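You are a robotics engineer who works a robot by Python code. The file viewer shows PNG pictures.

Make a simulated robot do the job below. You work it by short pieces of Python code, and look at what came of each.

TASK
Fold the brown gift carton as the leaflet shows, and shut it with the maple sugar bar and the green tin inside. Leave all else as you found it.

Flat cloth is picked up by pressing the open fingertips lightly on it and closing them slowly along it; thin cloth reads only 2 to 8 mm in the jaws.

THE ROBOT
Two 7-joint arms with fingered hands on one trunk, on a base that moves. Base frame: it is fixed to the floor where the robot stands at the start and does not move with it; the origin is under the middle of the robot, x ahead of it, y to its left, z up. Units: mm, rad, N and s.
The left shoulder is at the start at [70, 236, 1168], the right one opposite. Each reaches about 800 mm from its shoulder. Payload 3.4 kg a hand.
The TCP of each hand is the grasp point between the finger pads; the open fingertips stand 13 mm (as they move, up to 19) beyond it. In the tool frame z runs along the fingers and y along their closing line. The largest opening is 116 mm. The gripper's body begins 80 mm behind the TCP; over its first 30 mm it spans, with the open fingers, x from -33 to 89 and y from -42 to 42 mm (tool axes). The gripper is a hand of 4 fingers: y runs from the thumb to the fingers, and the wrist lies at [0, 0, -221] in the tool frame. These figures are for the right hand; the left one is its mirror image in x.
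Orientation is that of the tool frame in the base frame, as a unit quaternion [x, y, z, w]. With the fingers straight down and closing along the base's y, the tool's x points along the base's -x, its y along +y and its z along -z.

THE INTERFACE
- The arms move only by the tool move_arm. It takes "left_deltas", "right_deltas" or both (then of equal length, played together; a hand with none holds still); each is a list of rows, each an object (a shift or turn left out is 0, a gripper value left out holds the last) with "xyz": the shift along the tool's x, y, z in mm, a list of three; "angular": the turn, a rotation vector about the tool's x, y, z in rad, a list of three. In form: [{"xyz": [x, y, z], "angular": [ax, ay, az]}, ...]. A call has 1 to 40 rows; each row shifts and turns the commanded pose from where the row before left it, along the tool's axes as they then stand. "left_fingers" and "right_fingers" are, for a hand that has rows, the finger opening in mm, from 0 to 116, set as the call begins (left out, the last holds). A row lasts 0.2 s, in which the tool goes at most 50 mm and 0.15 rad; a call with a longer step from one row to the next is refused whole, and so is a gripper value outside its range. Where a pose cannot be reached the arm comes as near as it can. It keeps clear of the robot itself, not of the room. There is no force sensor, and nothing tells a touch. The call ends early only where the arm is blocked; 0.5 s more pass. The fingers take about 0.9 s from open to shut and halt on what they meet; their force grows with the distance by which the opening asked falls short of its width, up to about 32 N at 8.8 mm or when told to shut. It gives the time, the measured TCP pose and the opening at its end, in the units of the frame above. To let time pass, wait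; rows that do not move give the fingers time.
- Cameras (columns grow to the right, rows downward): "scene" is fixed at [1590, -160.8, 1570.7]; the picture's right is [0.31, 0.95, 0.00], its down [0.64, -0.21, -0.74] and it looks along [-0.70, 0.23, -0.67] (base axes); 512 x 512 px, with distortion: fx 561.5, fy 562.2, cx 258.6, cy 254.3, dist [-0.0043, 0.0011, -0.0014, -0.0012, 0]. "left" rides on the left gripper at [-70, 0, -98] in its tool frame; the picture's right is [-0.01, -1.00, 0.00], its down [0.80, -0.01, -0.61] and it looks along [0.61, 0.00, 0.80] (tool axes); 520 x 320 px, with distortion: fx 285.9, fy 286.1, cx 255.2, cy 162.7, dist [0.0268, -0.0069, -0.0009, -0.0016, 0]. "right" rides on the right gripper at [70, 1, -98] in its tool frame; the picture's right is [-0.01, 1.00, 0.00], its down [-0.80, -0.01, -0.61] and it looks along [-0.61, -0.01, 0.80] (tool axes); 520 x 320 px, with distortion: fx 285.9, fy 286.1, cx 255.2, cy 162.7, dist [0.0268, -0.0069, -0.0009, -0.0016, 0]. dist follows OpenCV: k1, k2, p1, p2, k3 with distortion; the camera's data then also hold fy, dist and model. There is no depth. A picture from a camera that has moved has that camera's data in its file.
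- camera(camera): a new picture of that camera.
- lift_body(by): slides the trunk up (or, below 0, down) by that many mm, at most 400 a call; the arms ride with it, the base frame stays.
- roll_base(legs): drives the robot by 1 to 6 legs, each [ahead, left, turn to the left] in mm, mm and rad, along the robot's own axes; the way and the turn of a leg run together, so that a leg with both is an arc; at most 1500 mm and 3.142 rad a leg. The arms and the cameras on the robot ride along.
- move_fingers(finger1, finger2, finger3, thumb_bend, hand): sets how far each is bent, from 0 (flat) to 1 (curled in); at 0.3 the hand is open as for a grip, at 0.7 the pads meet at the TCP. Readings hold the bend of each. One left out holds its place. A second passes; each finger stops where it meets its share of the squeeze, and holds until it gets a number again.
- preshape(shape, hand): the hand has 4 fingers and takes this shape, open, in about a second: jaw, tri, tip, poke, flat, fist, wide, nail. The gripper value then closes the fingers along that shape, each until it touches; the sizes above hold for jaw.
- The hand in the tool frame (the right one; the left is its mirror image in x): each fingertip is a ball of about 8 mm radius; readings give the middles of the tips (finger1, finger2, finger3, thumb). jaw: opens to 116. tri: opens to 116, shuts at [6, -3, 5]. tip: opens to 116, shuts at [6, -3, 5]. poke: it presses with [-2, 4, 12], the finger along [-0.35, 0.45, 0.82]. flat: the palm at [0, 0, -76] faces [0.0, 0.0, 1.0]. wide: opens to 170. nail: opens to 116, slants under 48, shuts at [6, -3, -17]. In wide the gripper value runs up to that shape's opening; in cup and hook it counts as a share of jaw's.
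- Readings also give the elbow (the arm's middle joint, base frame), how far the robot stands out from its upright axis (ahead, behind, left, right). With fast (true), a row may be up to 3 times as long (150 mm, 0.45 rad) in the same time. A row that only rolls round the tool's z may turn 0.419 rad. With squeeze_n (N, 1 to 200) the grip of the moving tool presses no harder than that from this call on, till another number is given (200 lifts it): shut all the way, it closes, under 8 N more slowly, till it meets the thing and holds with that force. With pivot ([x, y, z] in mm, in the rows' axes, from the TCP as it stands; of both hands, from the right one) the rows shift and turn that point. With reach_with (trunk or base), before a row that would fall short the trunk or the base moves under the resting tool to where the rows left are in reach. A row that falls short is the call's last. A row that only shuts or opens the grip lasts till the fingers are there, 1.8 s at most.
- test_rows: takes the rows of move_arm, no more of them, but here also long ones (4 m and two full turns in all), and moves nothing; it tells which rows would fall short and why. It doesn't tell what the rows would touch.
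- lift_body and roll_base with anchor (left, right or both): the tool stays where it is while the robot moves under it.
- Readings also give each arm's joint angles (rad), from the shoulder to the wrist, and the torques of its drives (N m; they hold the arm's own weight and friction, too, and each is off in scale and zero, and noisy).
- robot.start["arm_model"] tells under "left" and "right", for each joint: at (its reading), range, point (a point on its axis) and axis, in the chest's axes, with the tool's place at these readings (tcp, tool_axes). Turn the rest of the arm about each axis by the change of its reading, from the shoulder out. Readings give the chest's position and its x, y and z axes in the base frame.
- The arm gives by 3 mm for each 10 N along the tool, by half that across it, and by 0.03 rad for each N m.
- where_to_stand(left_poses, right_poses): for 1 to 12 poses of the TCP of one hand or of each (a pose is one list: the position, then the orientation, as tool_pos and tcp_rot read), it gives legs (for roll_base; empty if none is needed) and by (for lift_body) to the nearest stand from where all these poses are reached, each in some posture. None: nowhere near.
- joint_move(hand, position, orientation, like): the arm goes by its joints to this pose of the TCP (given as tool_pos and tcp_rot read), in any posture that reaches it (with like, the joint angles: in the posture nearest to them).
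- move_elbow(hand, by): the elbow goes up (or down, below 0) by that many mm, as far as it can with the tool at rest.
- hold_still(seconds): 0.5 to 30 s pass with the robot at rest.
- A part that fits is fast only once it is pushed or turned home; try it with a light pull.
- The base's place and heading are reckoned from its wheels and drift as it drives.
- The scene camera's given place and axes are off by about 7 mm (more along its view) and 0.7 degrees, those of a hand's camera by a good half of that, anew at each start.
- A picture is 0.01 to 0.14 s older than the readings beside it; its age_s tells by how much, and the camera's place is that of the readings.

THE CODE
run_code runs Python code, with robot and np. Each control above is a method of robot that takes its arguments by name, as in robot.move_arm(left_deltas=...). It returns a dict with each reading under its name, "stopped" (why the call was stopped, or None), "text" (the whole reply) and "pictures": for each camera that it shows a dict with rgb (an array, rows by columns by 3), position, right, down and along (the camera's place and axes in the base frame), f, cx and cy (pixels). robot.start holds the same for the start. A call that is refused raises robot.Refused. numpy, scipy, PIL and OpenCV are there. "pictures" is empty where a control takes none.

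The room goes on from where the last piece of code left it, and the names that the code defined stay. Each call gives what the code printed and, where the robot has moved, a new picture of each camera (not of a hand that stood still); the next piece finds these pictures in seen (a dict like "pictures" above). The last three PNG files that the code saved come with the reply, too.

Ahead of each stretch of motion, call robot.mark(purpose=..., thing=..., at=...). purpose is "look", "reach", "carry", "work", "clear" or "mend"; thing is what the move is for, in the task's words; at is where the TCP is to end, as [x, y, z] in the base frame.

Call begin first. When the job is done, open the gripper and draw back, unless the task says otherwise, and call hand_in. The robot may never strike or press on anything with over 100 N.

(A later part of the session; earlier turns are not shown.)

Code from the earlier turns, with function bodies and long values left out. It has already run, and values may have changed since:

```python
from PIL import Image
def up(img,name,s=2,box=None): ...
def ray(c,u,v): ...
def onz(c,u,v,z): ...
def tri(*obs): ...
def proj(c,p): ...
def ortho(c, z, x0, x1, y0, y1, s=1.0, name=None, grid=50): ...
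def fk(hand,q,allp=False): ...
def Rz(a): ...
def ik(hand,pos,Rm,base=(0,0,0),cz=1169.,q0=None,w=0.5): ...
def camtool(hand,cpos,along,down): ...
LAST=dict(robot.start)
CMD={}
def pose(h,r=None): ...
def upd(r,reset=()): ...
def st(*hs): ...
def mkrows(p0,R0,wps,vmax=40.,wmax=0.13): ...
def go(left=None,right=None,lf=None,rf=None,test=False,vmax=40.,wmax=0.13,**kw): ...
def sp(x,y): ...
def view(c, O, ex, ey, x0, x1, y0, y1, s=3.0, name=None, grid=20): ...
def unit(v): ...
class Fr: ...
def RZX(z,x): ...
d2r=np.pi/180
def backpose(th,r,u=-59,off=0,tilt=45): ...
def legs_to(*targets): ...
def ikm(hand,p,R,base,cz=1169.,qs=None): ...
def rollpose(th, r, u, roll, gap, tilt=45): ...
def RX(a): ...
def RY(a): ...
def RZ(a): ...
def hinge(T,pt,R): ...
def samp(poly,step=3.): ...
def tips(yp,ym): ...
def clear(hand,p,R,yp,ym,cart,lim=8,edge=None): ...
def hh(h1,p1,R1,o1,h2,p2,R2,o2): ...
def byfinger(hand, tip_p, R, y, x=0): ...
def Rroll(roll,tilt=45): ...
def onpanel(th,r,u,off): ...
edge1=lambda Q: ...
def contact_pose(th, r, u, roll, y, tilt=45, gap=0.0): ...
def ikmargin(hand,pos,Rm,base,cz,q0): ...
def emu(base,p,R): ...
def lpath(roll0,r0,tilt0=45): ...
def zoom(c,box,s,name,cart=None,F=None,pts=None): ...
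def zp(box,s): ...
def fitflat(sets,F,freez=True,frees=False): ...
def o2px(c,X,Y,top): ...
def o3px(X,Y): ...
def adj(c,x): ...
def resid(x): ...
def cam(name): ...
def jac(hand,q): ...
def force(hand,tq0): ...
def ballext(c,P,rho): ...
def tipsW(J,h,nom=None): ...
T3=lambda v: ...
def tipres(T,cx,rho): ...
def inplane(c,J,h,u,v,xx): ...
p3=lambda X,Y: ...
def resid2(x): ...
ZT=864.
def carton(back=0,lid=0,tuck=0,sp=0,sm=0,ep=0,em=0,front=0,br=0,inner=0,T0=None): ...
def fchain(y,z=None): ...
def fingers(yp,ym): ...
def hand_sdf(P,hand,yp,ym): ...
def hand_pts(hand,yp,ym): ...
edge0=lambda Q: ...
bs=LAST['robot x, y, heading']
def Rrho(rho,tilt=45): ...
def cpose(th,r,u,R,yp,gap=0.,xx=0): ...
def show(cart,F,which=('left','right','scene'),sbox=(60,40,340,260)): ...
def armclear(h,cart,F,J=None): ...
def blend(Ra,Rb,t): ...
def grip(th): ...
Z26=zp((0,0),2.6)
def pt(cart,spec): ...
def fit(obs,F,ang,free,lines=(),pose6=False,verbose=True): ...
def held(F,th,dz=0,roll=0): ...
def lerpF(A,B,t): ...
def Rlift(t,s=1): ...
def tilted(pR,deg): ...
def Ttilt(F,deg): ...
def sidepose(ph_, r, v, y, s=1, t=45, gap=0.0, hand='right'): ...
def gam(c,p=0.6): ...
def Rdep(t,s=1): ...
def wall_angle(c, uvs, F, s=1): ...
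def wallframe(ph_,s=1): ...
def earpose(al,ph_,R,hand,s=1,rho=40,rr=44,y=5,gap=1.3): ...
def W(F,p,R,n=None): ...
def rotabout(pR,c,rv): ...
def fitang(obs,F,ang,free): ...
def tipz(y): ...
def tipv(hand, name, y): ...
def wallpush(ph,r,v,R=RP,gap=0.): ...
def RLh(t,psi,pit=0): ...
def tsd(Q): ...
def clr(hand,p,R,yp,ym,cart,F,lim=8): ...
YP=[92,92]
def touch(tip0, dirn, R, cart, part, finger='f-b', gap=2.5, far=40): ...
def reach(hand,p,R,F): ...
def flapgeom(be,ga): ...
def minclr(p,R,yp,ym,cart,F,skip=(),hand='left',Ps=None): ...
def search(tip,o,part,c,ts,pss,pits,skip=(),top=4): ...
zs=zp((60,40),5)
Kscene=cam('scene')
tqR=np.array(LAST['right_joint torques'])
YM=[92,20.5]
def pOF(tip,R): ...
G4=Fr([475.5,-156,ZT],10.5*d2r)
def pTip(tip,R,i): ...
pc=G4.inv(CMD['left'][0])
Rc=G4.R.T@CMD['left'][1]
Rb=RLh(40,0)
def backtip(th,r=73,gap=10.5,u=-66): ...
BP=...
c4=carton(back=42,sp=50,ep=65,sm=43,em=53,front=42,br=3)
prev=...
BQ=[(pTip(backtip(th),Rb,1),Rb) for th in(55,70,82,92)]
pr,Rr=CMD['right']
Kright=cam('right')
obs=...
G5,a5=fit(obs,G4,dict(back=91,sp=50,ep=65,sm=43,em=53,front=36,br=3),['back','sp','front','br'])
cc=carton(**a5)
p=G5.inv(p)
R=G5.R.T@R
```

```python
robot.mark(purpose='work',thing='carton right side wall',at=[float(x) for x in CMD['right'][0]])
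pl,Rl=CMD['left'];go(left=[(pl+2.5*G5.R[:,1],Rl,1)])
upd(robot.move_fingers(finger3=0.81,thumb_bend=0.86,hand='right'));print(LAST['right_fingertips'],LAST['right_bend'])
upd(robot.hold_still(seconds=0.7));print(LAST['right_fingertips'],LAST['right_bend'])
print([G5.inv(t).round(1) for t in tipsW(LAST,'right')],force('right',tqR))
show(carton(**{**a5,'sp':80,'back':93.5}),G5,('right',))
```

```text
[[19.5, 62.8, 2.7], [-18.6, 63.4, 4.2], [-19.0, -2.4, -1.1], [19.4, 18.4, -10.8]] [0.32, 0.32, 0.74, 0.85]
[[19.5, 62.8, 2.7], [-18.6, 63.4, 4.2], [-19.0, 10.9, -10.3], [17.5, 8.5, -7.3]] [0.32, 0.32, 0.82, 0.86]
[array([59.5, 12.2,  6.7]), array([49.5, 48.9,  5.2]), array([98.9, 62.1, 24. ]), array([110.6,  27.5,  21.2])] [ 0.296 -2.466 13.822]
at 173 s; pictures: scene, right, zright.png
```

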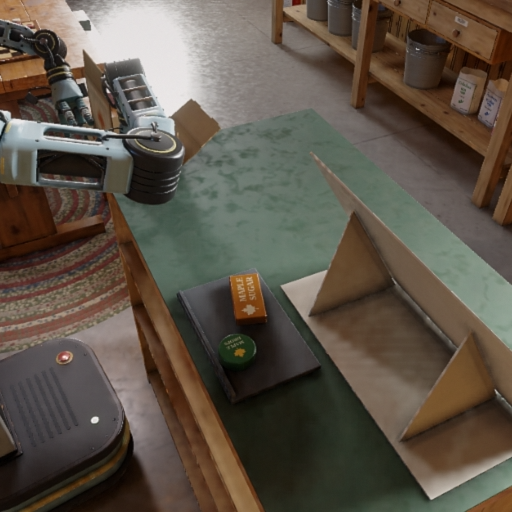

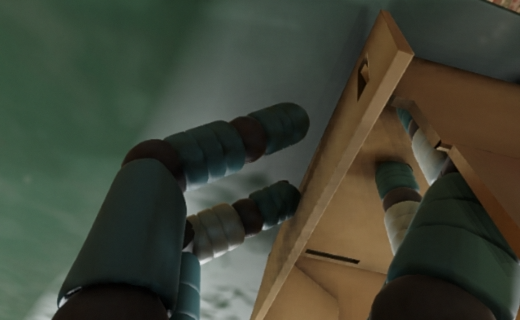

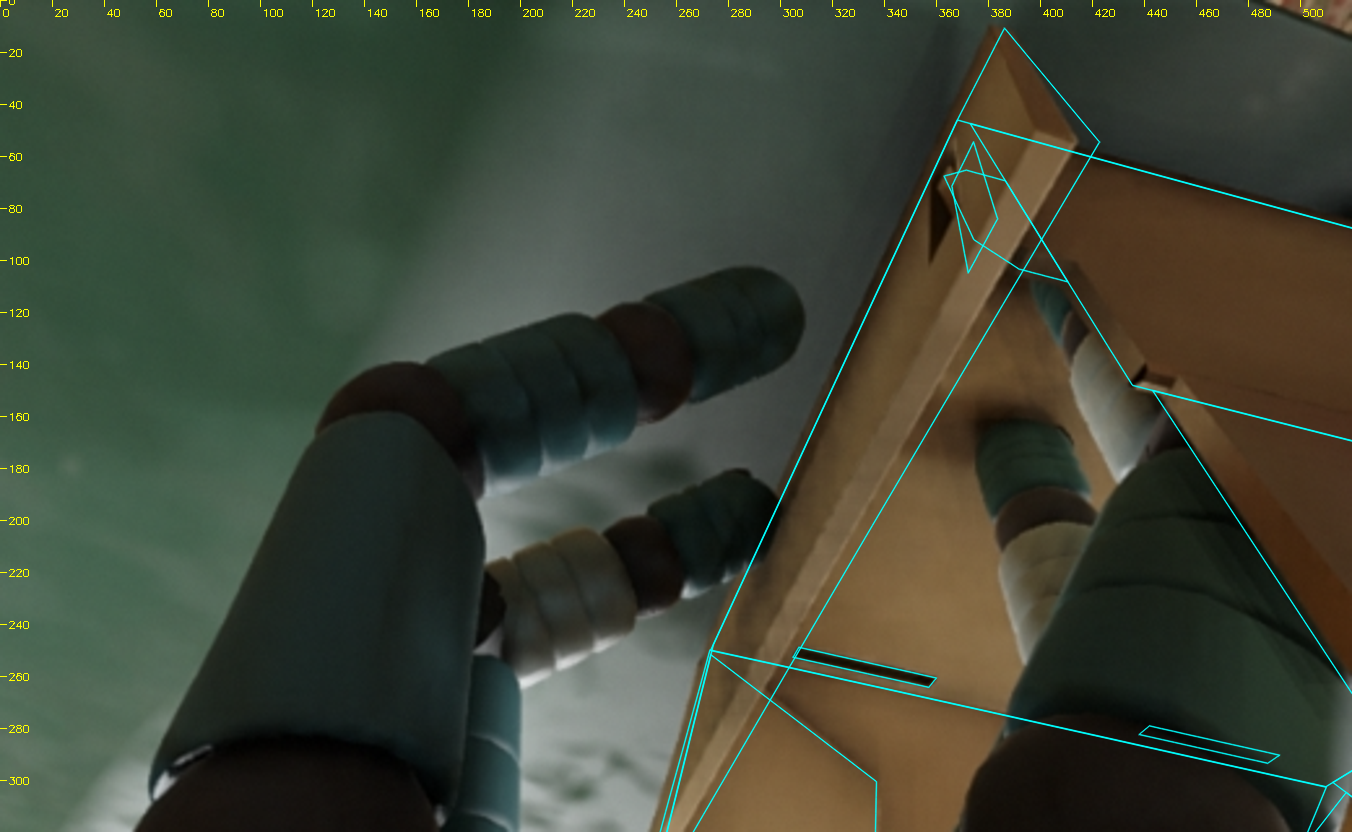

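```python
import inspect
st()
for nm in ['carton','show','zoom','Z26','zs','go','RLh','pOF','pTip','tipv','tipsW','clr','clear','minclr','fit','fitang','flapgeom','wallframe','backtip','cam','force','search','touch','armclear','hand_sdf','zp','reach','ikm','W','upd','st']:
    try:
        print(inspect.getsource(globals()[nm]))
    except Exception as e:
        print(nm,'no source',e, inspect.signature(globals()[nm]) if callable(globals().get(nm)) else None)
```

```text
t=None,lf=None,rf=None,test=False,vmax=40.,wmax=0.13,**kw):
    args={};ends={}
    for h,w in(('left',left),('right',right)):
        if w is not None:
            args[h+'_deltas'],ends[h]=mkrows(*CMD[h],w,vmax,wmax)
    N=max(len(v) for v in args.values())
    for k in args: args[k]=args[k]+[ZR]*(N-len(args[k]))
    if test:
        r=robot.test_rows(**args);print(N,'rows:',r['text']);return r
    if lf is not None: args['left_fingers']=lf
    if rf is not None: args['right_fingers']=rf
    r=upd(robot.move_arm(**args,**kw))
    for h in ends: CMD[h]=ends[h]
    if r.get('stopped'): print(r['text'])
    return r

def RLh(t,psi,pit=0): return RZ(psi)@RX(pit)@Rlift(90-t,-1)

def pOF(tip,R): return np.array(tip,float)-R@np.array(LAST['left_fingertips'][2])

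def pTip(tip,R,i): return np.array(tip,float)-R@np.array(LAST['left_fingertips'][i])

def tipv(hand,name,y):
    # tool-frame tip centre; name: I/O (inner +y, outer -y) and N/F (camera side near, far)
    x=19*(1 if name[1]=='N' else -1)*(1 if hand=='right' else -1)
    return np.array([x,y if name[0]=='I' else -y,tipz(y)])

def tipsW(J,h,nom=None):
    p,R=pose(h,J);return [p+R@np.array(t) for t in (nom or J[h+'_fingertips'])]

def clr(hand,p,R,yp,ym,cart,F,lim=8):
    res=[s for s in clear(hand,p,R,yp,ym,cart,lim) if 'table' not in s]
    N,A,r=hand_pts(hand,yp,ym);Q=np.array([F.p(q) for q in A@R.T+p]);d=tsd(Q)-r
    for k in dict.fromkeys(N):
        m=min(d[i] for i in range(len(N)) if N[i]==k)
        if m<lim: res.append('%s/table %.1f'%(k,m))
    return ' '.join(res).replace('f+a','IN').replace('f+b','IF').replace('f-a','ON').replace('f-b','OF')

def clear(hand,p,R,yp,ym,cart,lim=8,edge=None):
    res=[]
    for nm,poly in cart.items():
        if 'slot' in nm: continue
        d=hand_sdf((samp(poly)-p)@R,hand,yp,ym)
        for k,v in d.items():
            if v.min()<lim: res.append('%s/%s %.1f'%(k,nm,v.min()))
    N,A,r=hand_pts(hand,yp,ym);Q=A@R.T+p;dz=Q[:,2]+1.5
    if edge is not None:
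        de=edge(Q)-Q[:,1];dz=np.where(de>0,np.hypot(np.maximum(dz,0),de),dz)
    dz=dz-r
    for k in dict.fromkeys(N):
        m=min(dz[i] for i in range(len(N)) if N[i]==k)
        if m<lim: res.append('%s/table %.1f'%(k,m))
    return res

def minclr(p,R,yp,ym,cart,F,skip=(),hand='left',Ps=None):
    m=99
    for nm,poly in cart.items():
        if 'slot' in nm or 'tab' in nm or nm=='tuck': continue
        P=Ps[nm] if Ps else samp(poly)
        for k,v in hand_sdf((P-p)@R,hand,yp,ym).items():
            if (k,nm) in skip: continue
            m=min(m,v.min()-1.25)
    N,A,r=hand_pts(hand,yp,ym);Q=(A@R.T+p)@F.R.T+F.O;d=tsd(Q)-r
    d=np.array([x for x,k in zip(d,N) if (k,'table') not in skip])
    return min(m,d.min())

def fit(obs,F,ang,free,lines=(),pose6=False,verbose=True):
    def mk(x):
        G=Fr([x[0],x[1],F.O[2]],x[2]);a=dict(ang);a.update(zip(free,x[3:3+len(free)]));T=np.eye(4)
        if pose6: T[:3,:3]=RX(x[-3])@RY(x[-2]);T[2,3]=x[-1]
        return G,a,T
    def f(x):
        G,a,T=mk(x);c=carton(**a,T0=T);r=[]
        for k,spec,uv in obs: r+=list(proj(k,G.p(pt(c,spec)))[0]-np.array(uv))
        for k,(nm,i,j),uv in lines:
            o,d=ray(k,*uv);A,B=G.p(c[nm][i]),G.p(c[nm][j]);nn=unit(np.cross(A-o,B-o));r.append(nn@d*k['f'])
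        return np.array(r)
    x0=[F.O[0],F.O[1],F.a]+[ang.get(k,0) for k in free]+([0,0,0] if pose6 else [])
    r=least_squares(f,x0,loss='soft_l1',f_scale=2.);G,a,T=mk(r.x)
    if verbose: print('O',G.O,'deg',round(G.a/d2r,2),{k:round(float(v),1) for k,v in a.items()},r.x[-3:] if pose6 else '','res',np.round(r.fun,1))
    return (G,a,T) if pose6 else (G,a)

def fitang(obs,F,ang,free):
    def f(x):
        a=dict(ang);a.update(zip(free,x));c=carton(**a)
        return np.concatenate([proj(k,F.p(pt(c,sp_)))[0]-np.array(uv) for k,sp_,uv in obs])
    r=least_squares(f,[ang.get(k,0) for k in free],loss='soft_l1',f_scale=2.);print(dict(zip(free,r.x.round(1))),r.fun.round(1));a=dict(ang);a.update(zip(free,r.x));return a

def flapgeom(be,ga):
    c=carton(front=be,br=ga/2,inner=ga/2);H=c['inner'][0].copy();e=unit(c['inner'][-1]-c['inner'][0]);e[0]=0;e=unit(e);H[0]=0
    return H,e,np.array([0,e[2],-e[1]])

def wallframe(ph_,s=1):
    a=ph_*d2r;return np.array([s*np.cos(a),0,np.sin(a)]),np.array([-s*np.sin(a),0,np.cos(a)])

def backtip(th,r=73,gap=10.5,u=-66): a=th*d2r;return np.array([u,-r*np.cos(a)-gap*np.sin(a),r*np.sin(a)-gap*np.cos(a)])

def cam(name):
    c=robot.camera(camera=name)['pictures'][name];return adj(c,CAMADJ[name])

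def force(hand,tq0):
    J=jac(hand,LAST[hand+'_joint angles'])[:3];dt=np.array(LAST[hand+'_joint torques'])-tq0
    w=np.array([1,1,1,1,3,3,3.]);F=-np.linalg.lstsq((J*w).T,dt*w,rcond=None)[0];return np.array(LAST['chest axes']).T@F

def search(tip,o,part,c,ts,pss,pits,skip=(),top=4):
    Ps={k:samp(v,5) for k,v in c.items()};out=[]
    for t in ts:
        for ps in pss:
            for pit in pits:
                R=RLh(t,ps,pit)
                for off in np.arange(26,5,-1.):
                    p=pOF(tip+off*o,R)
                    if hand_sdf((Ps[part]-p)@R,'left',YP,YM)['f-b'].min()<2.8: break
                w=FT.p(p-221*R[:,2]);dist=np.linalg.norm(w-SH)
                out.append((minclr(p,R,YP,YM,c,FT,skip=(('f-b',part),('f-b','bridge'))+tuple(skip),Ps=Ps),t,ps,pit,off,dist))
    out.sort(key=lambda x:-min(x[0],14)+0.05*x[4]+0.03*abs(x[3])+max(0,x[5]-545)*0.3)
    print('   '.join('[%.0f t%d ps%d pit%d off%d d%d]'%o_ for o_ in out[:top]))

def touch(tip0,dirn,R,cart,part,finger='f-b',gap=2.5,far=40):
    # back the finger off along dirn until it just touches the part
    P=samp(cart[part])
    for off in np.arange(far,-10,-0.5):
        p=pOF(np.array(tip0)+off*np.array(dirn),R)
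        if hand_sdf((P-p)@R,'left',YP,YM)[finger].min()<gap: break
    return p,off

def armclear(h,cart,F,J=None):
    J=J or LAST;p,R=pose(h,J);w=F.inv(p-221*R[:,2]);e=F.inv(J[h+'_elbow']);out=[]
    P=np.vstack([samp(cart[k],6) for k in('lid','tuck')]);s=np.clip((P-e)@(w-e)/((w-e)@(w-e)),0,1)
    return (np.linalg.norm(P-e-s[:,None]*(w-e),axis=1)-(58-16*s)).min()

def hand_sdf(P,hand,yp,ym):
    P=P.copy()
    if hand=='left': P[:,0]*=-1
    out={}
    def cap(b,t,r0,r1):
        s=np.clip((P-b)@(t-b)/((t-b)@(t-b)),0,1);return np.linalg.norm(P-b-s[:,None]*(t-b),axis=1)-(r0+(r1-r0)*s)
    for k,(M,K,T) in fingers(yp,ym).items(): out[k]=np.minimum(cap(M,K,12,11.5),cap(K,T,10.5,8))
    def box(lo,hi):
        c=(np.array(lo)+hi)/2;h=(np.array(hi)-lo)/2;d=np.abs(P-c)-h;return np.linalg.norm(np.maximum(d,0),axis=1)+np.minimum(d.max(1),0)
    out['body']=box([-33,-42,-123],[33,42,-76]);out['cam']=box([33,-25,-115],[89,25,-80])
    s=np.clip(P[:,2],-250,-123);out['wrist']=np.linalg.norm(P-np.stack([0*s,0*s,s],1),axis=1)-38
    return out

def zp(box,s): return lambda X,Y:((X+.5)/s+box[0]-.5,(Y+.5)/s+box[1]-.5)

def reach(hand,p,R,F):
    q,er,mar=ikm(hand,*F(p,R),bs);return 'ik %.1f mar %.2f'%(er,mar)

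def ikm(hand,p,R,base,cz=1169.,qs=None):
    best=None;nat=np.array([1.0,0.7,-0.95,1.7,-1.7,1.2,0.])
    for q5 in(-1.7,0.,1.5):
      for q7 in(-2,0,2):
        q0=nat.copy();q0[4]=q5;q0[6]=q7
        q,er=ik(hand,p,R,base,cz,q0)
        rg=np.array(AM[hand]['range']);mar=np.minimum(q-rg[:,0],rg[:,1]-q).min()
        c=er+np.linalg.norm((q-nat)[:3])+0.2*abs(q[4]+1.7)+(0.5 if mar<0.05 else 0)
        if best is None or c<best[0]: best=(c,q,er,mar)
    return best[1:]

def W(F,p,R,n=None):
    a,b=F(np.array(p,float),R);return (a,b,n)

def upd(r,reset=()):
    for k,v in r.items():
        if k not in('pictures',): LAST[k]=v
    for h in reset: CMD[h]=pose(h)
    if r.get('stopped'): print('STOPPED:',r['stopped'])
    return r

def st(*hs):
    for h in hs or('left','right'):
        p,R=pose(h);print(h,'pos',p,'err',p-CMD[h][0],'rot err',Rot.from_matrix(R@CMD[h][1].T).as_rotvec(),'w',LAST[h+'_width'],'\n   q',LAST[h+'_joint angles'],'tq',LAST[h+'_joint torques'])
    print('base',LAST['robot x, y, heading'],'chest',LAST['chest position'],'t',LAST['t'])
at 173 s; pictures: none, as the robot has not moved
```

```python
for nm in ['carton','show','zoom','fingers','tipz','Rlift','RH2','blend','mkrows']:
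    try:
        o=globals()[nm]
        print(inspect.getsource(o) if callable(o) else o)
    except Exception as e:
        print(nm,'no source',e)
st()
print(LAST['left_fingertips'],LAST['right_fingertips'])
print([k for k in LAST.keys()])
```

```text
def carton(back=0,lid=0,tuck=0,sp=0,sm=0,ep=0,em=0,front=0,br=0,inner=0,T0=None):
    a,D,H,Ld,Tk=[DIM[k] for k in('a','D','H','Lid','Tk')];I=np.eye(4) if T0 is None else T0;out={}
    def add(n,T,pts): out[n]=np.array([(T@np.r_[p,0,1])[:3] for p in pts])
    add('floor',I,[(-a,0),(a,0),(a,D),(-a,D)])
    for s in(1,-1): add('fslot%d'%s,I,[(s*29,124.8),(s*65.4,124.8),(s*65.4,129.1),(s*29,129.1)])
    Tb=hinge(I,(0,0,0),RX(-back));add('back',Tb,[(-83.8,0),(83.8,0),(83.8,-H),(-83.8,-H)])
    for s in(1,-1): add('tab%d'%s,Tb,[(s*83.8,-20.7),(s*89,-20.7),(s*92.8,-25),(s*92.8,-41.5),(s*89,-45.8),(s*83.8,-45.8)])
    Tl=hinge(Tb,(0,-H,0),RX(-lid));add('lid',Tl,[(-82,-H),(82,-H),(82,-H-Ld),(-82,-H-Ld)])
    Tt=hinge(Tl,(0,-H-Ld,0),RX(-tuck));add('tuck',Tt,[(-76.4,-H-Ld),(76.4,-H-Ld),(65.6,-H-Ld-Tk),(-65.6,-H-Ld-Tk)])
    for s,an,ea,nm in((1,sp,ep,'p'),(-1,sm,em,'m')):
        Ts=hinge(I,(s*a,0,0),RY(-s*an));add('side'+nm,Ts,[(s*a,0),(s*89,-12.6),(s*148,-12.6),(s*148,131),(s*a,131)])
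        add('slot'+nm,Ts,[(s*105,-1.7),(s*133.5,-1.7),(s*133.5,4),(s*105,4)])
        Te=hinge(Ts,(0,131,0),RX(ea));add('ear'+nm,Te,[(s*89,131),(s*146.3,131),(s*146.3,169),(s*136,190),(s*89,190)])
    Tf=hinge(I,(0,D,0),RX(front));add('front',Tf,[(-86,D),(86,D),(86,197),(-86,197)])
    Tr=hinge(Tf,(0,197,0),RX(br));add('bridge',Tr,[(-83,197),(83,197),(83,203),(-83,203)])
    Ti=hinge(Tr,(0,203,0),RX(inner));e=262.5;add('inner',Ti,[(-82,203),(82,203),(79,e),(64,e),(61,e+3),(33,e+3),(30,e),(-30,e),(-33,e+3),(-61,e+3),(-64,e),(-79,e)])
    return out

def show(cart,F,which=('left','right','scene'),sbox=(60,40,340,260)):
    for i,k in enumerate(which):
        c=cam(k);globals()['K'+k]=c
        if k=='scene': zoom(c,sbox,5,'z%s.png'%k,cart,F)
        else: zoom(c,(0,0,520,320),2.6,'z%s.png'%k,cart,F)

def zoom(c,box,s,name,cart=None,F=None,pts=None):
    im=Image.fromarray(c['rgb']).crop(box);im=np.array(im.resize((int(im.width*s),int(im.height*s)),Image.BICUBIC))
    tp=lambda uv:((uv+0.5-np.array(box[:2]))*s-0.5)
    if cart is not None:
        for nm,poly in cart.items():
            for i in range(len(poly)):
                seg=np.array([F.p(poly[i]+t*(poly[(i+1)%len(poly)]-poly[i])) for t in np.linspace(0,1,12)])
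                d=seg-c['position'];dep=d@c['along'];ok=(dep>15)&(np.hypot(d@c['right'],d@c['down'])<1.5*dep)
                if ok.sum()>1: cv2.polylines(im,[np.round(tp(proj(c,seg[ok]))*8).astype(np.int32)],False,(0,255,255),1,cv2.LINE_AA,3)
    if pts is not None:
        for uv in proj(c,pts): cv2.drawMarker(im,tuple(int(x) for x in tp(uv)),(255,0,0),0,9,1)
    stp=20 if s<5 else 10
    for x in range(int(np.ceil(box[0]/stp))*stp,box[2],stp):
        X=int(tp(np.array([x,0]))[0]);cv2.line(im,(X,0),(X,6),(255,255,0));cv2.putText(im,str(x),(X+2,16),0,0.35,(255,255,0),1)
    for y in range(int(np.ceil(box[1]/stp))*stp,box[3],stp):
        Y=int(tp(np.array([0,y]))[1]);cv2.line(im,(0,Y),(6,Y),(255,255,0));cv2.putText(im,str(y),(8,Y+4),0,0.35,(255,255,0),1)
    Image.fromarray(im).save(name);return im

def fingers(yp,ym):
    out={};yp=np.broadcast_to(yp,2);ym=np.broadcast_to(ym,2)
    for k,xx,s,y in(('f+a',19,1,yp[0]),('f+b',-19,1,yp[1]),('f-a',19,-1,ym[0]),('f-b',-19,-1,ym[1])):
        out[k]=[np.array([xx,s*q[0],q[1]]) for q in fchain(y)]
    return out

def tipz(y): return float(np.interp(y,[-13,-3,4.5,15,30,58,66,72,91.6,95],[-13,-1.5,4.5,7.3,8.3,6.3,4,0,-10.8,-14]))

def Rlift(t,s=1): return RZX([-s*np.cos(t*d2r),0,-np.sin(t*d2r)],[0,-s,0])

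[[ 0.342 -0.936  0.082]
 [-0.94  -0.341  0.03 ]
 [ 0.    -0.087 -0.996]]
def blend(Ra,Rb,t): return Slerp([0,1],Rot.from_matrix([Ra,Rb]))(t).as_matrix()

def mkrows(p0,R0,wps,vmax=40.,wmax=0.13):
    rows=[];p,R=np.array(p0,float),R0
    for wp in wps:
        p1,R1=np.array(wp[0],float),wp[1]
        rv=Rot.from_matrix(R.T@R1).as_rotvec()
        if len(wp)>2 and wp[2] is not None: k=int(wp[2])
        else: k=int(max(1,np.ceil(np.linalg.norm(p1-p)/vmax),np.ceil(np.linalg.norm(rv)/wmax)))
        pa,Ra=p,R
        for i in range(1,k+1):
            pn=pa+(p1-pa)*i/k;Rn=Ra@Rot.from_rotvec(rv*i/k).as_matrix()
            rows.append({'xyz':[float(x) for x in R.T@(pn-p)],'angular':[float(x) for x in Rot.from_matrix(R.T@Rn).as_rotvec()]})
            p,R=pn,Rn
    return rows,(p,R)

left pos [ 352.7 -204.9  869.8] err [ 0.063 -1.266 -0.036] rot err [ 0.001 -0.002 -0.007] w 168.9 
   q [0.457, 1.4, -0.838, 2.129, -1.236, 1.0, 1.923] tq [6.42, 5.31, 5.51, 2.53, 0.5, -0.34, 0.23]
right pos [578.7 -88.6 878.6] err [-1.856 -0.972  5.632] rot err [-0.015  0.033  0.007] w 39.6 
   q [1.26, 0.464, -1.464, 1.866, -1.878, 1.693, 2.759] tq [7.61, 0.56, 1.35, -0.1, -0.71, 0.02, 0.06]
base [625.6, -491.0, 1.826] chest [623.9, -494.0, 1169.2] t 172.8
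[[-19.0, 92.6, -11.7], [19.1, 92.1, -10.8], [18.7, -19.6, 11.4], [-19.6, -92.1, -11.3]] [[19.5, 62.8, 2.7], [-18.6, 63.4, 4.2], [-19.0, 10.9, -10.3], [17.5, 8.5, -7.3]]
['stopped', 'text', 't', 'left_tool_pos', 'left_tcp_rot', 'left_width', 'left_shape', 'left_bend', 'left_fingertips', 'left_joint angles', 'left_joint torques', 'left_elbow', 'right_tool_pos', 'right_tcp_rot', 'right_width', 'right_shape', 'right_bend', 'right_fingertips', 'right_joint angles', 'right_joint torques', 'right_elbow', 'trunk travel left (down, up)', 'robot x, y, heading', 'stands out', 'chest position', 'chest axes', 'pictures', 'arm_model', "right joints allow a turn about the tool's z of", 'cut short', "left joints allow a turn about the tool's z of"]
at 173 s; pictures: none, as the robot has not moved
```

```python
ang=dict(back=93,lid=2,tuck=0,sp=78,sm=42,ep=65,em=53,front=30,br=3,inner=3)
show(carton(**ang),G5)
print(G5.O,G5.a/d2r)
```

```text
[ 474.587 -156.14   864.   ] 10.872284103222912
at 173 s; pictures: zleft.png, zright.png, zscene.png
```

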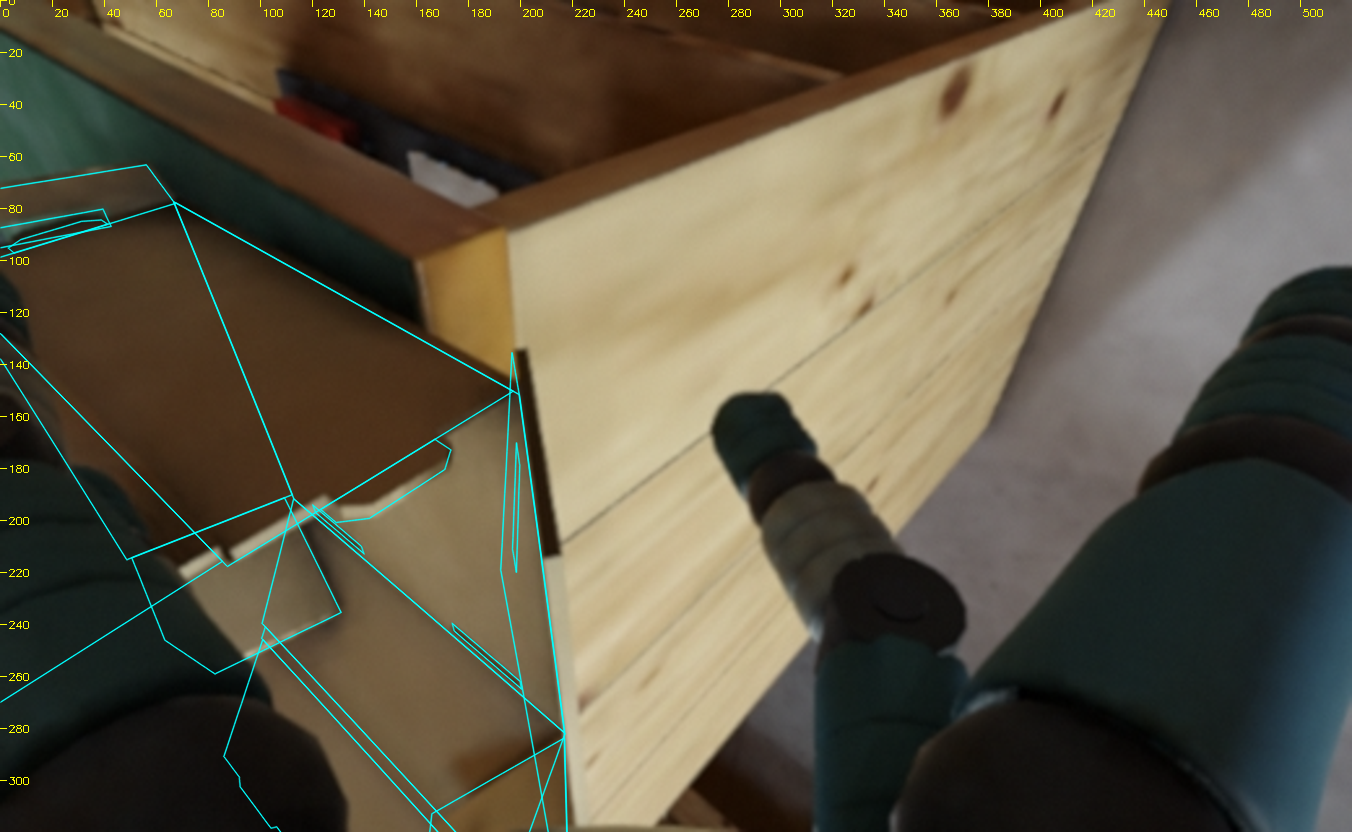

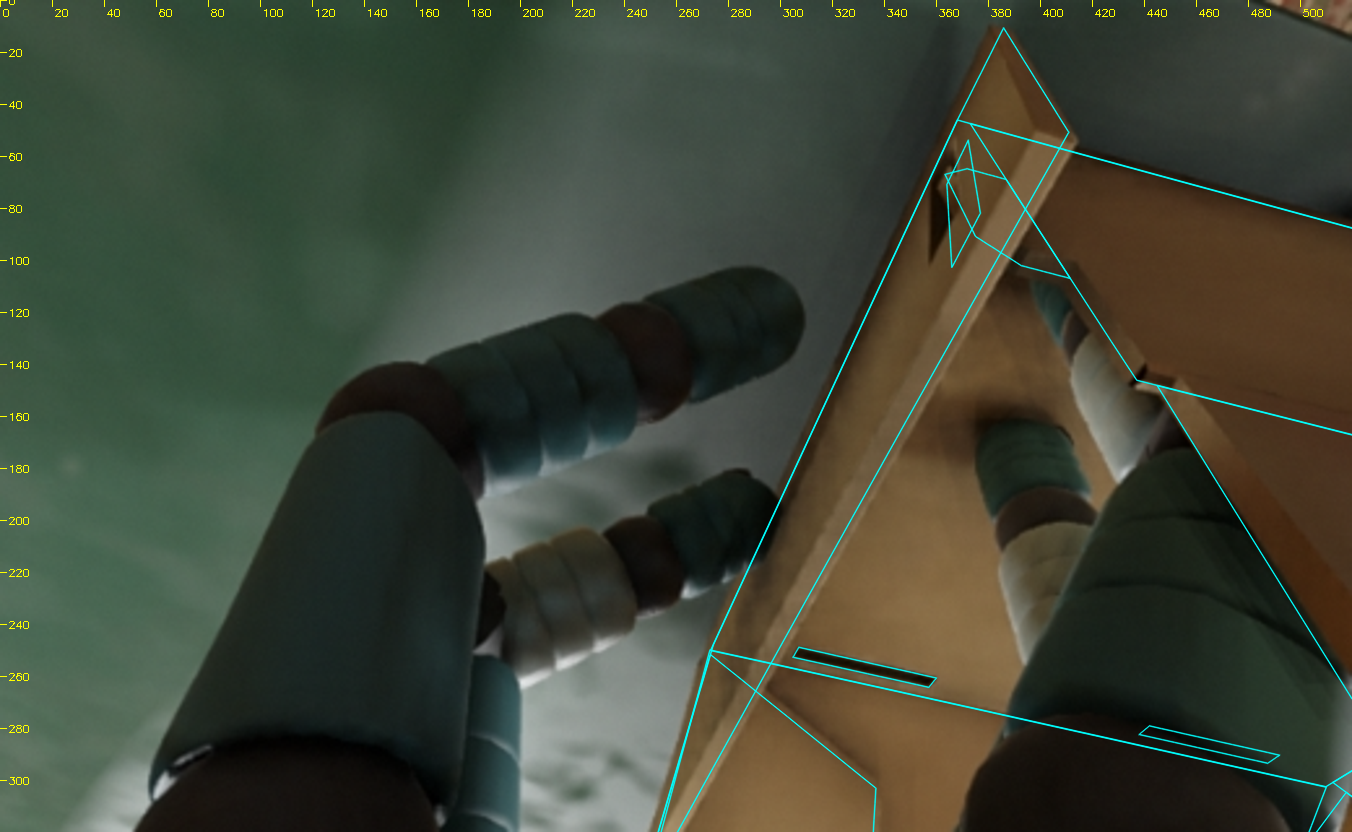

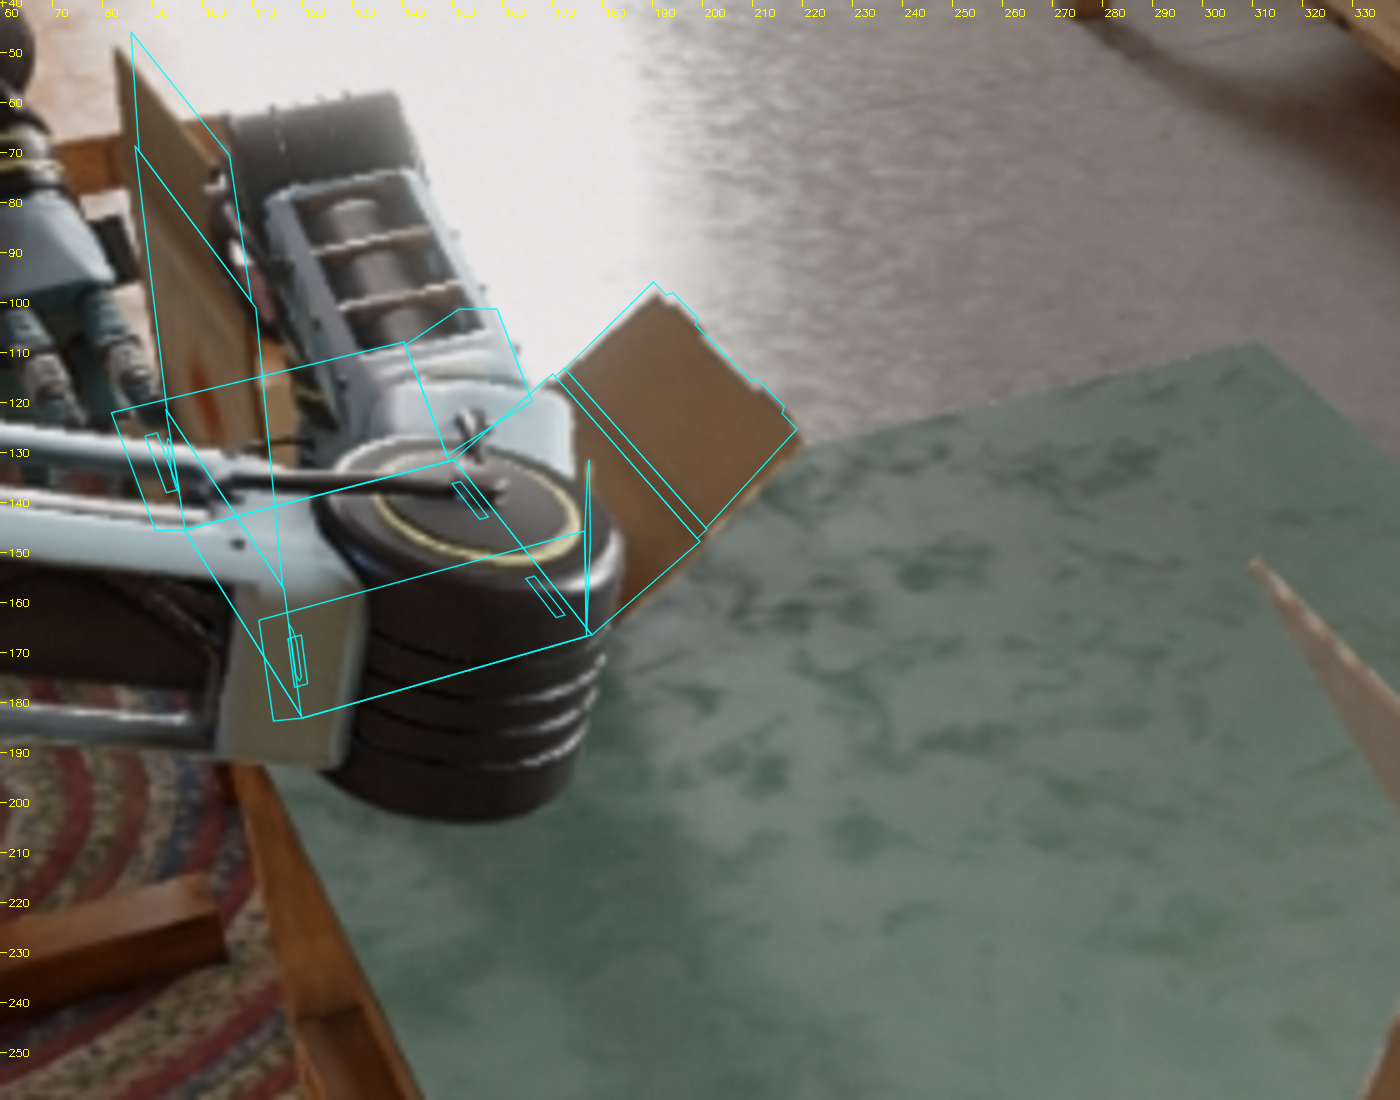

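```python
zoom(Kright,(335,0,435,130),9,'a.png')
im=np.array(Image.open('a.png')).astype(float);im=(255*(im/255)**0.55).astype(np.uint8);Image.fromarray(im).save('a.png')
zoom(Kright,(335,0,435,130),9,'b.png',carton(**ang),G5)
```

```text
at 173 s; pictures: a.png, b.png
```

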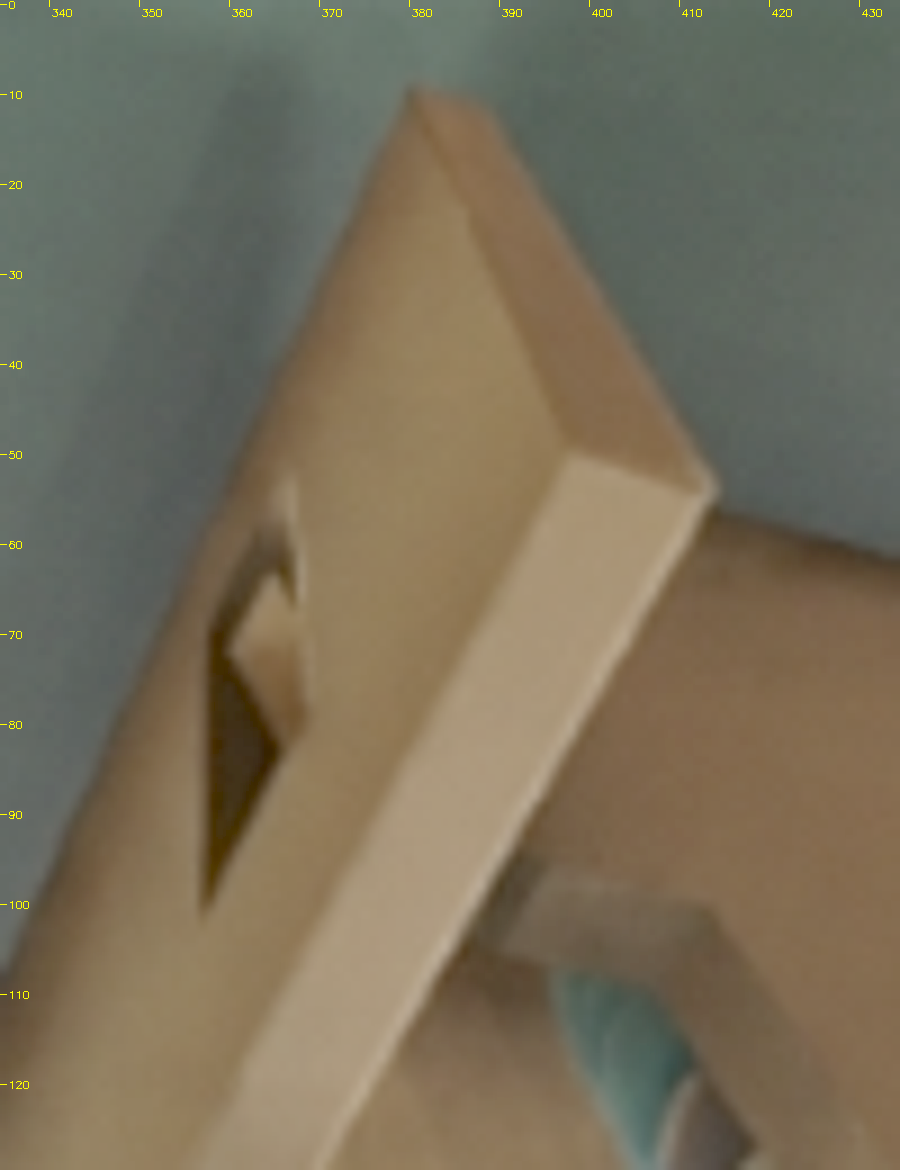

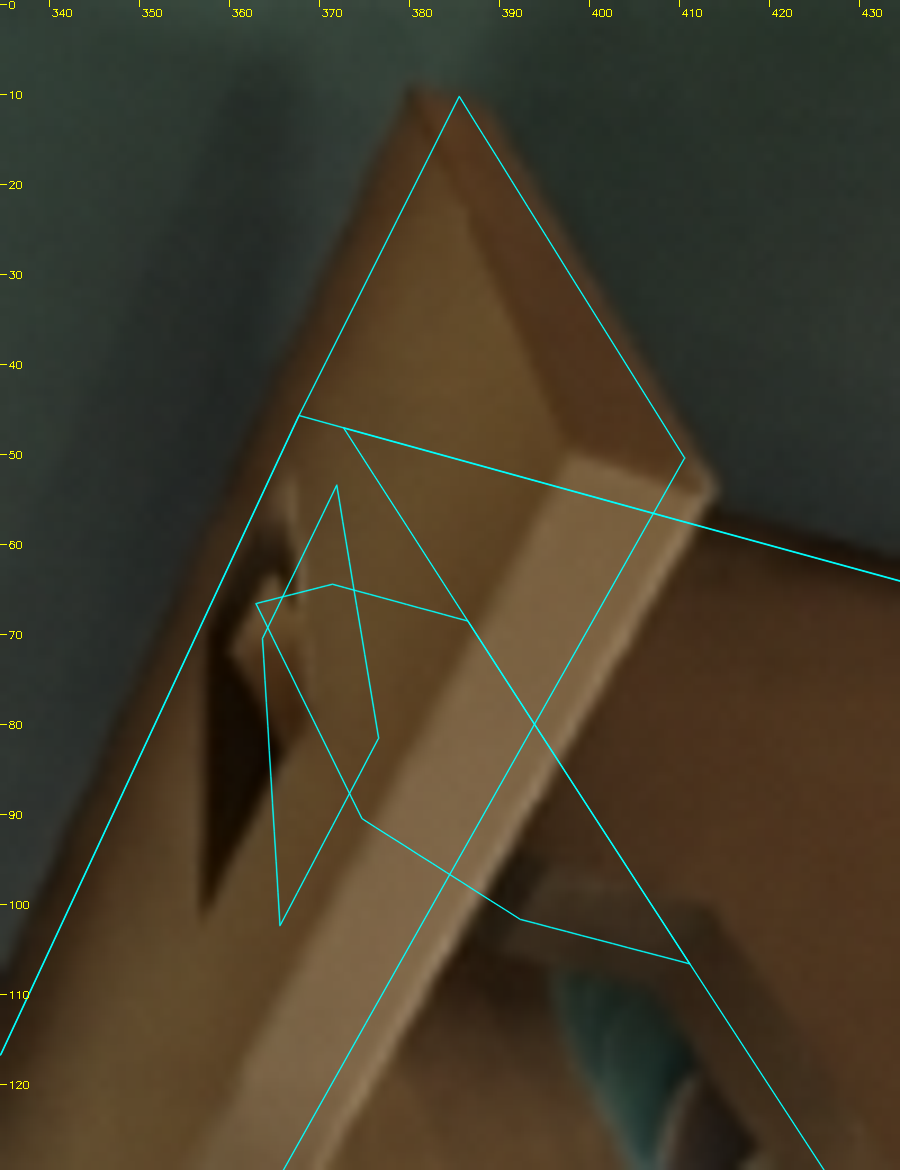

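```python
robot.mark(purpose='work',thing='right side wall of the gift carton',at=[float(x) for x in pose('right')[0]])
r=upd(robot.move_fingers(finger3=0.825,hand='right'))
print(LAST['right_bend'],LAST['right_fingertips'])
print([G5.inv(t).round(1) for t in tipsW(LAST,'right')])
ang['sp']=82
show(carton(**ang),G5,('right',))
zoom(Kright,(335,0,435,130),9,'a.png')
im=np.array(Image.open('a.png')).astype(float);im=(255*(im/255)**0.55).astype(np.uint8);Image.fromarray(im).save('a.png')
```

```text
[0.32, 0.32, 0.82, 0.86] [[19.5, 62.8, 2.7], [-18.6, 63.4, 4.2], [-18.6, 9.2, -9.8], [19.2, 11.2, -7.4]]
[array([59.5, 12.1,  6.7]), array([49.5, 48.8,  5.2]), array([100.6,  62.1,  23.6]), array([108.4,  25. ,  21. ])]
at 174 s; pictures: scene, zright.png, a.png
```

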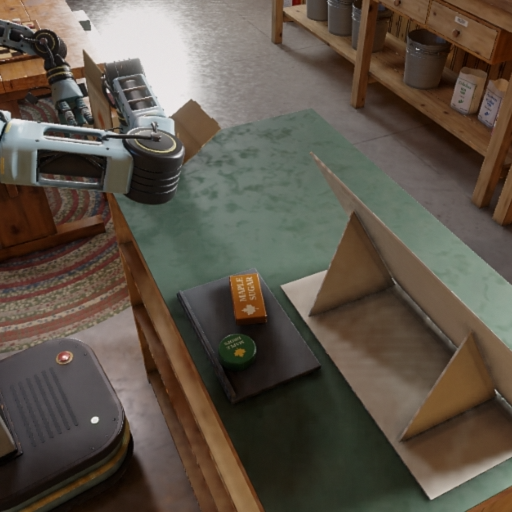

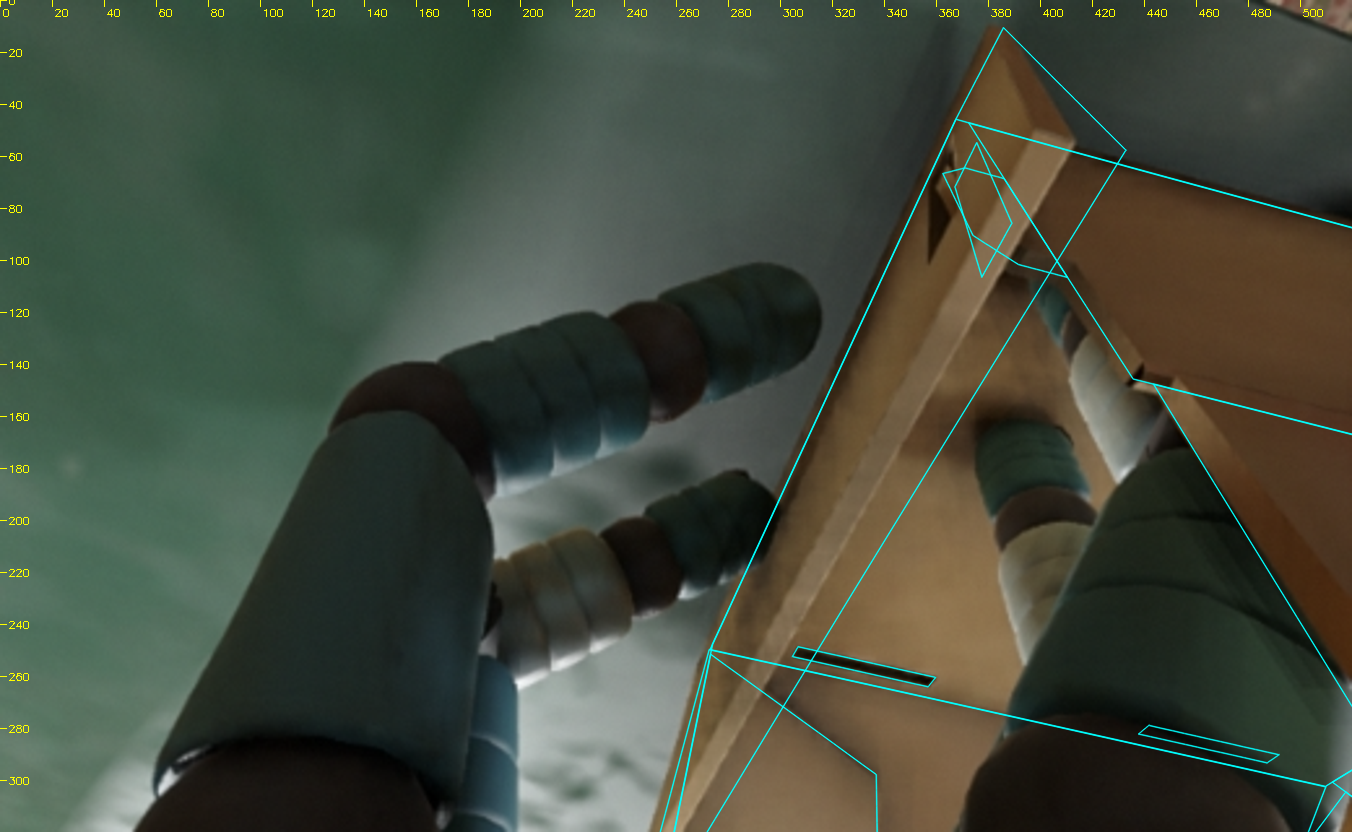

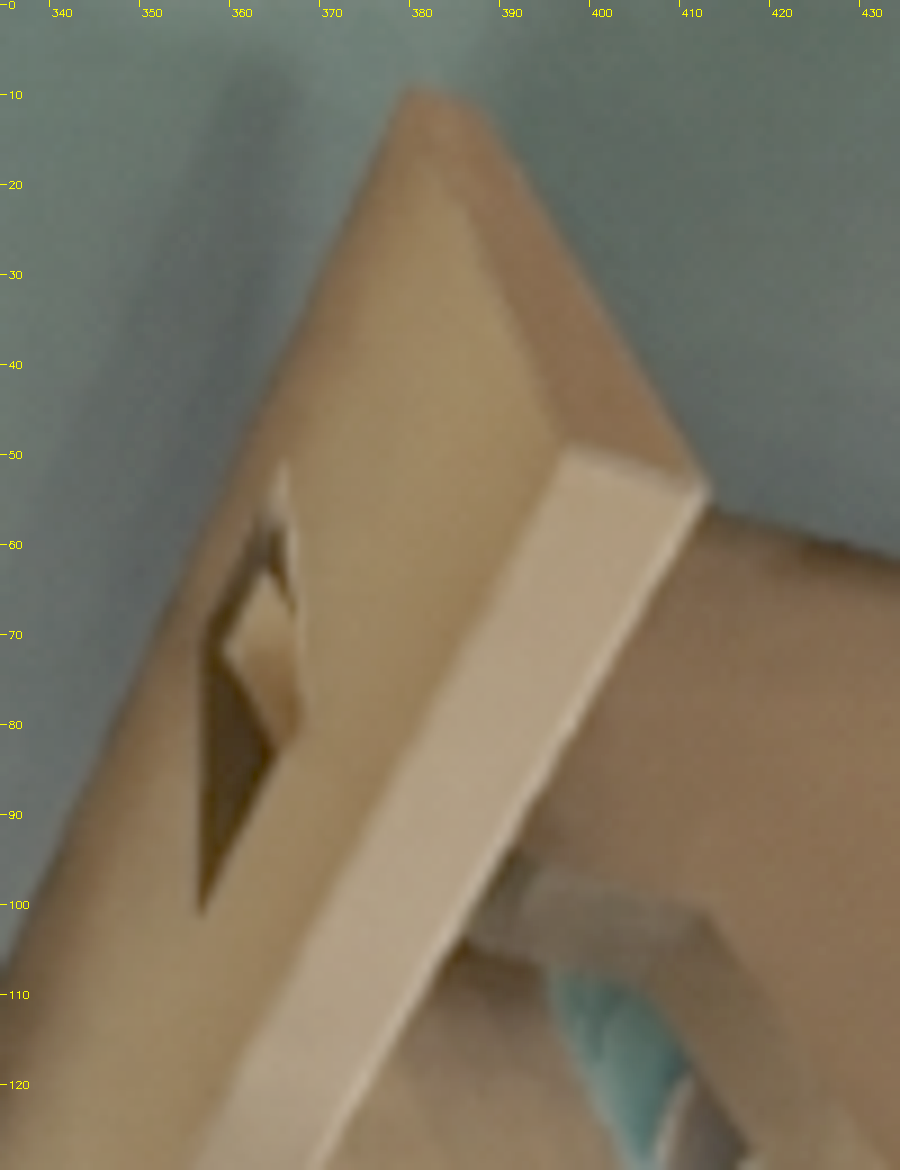

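```python
r=upd(robot.move_fingers(finger3=0.84,hand='right'))
print(LAST['right_bend'],LAST['right_fingertips'])
print([G5.inv(t).round(1) for t in tipsW(LAST,'right')])
show(carton(**ang),G5,('right',))
zoom(Kright,(335,0,435,130),9,'a.png')
im=np.array(Image.open('a.png')).astype(float);im=(255*(im/255)**0.55).astype(np.uint8);Image.fromarray(im).save('a.png')
```

```text
[0.32, 0.32, 0.85, 0.86] [[19.8, 64.7, 4.0], [-18.9, 64.3, 3.9], [-19.3, 13.2, -14.6], [19.2, 11.2, -7.4]]
[array([58.6, 11.7,  5.1]), array([49.3, 49.3,  5.2]), array([97. , 62.1, 27.8]), array([109.2,  25.4,  20.8])]
at 175 s; pictures: scene, zright.png, a.png
```

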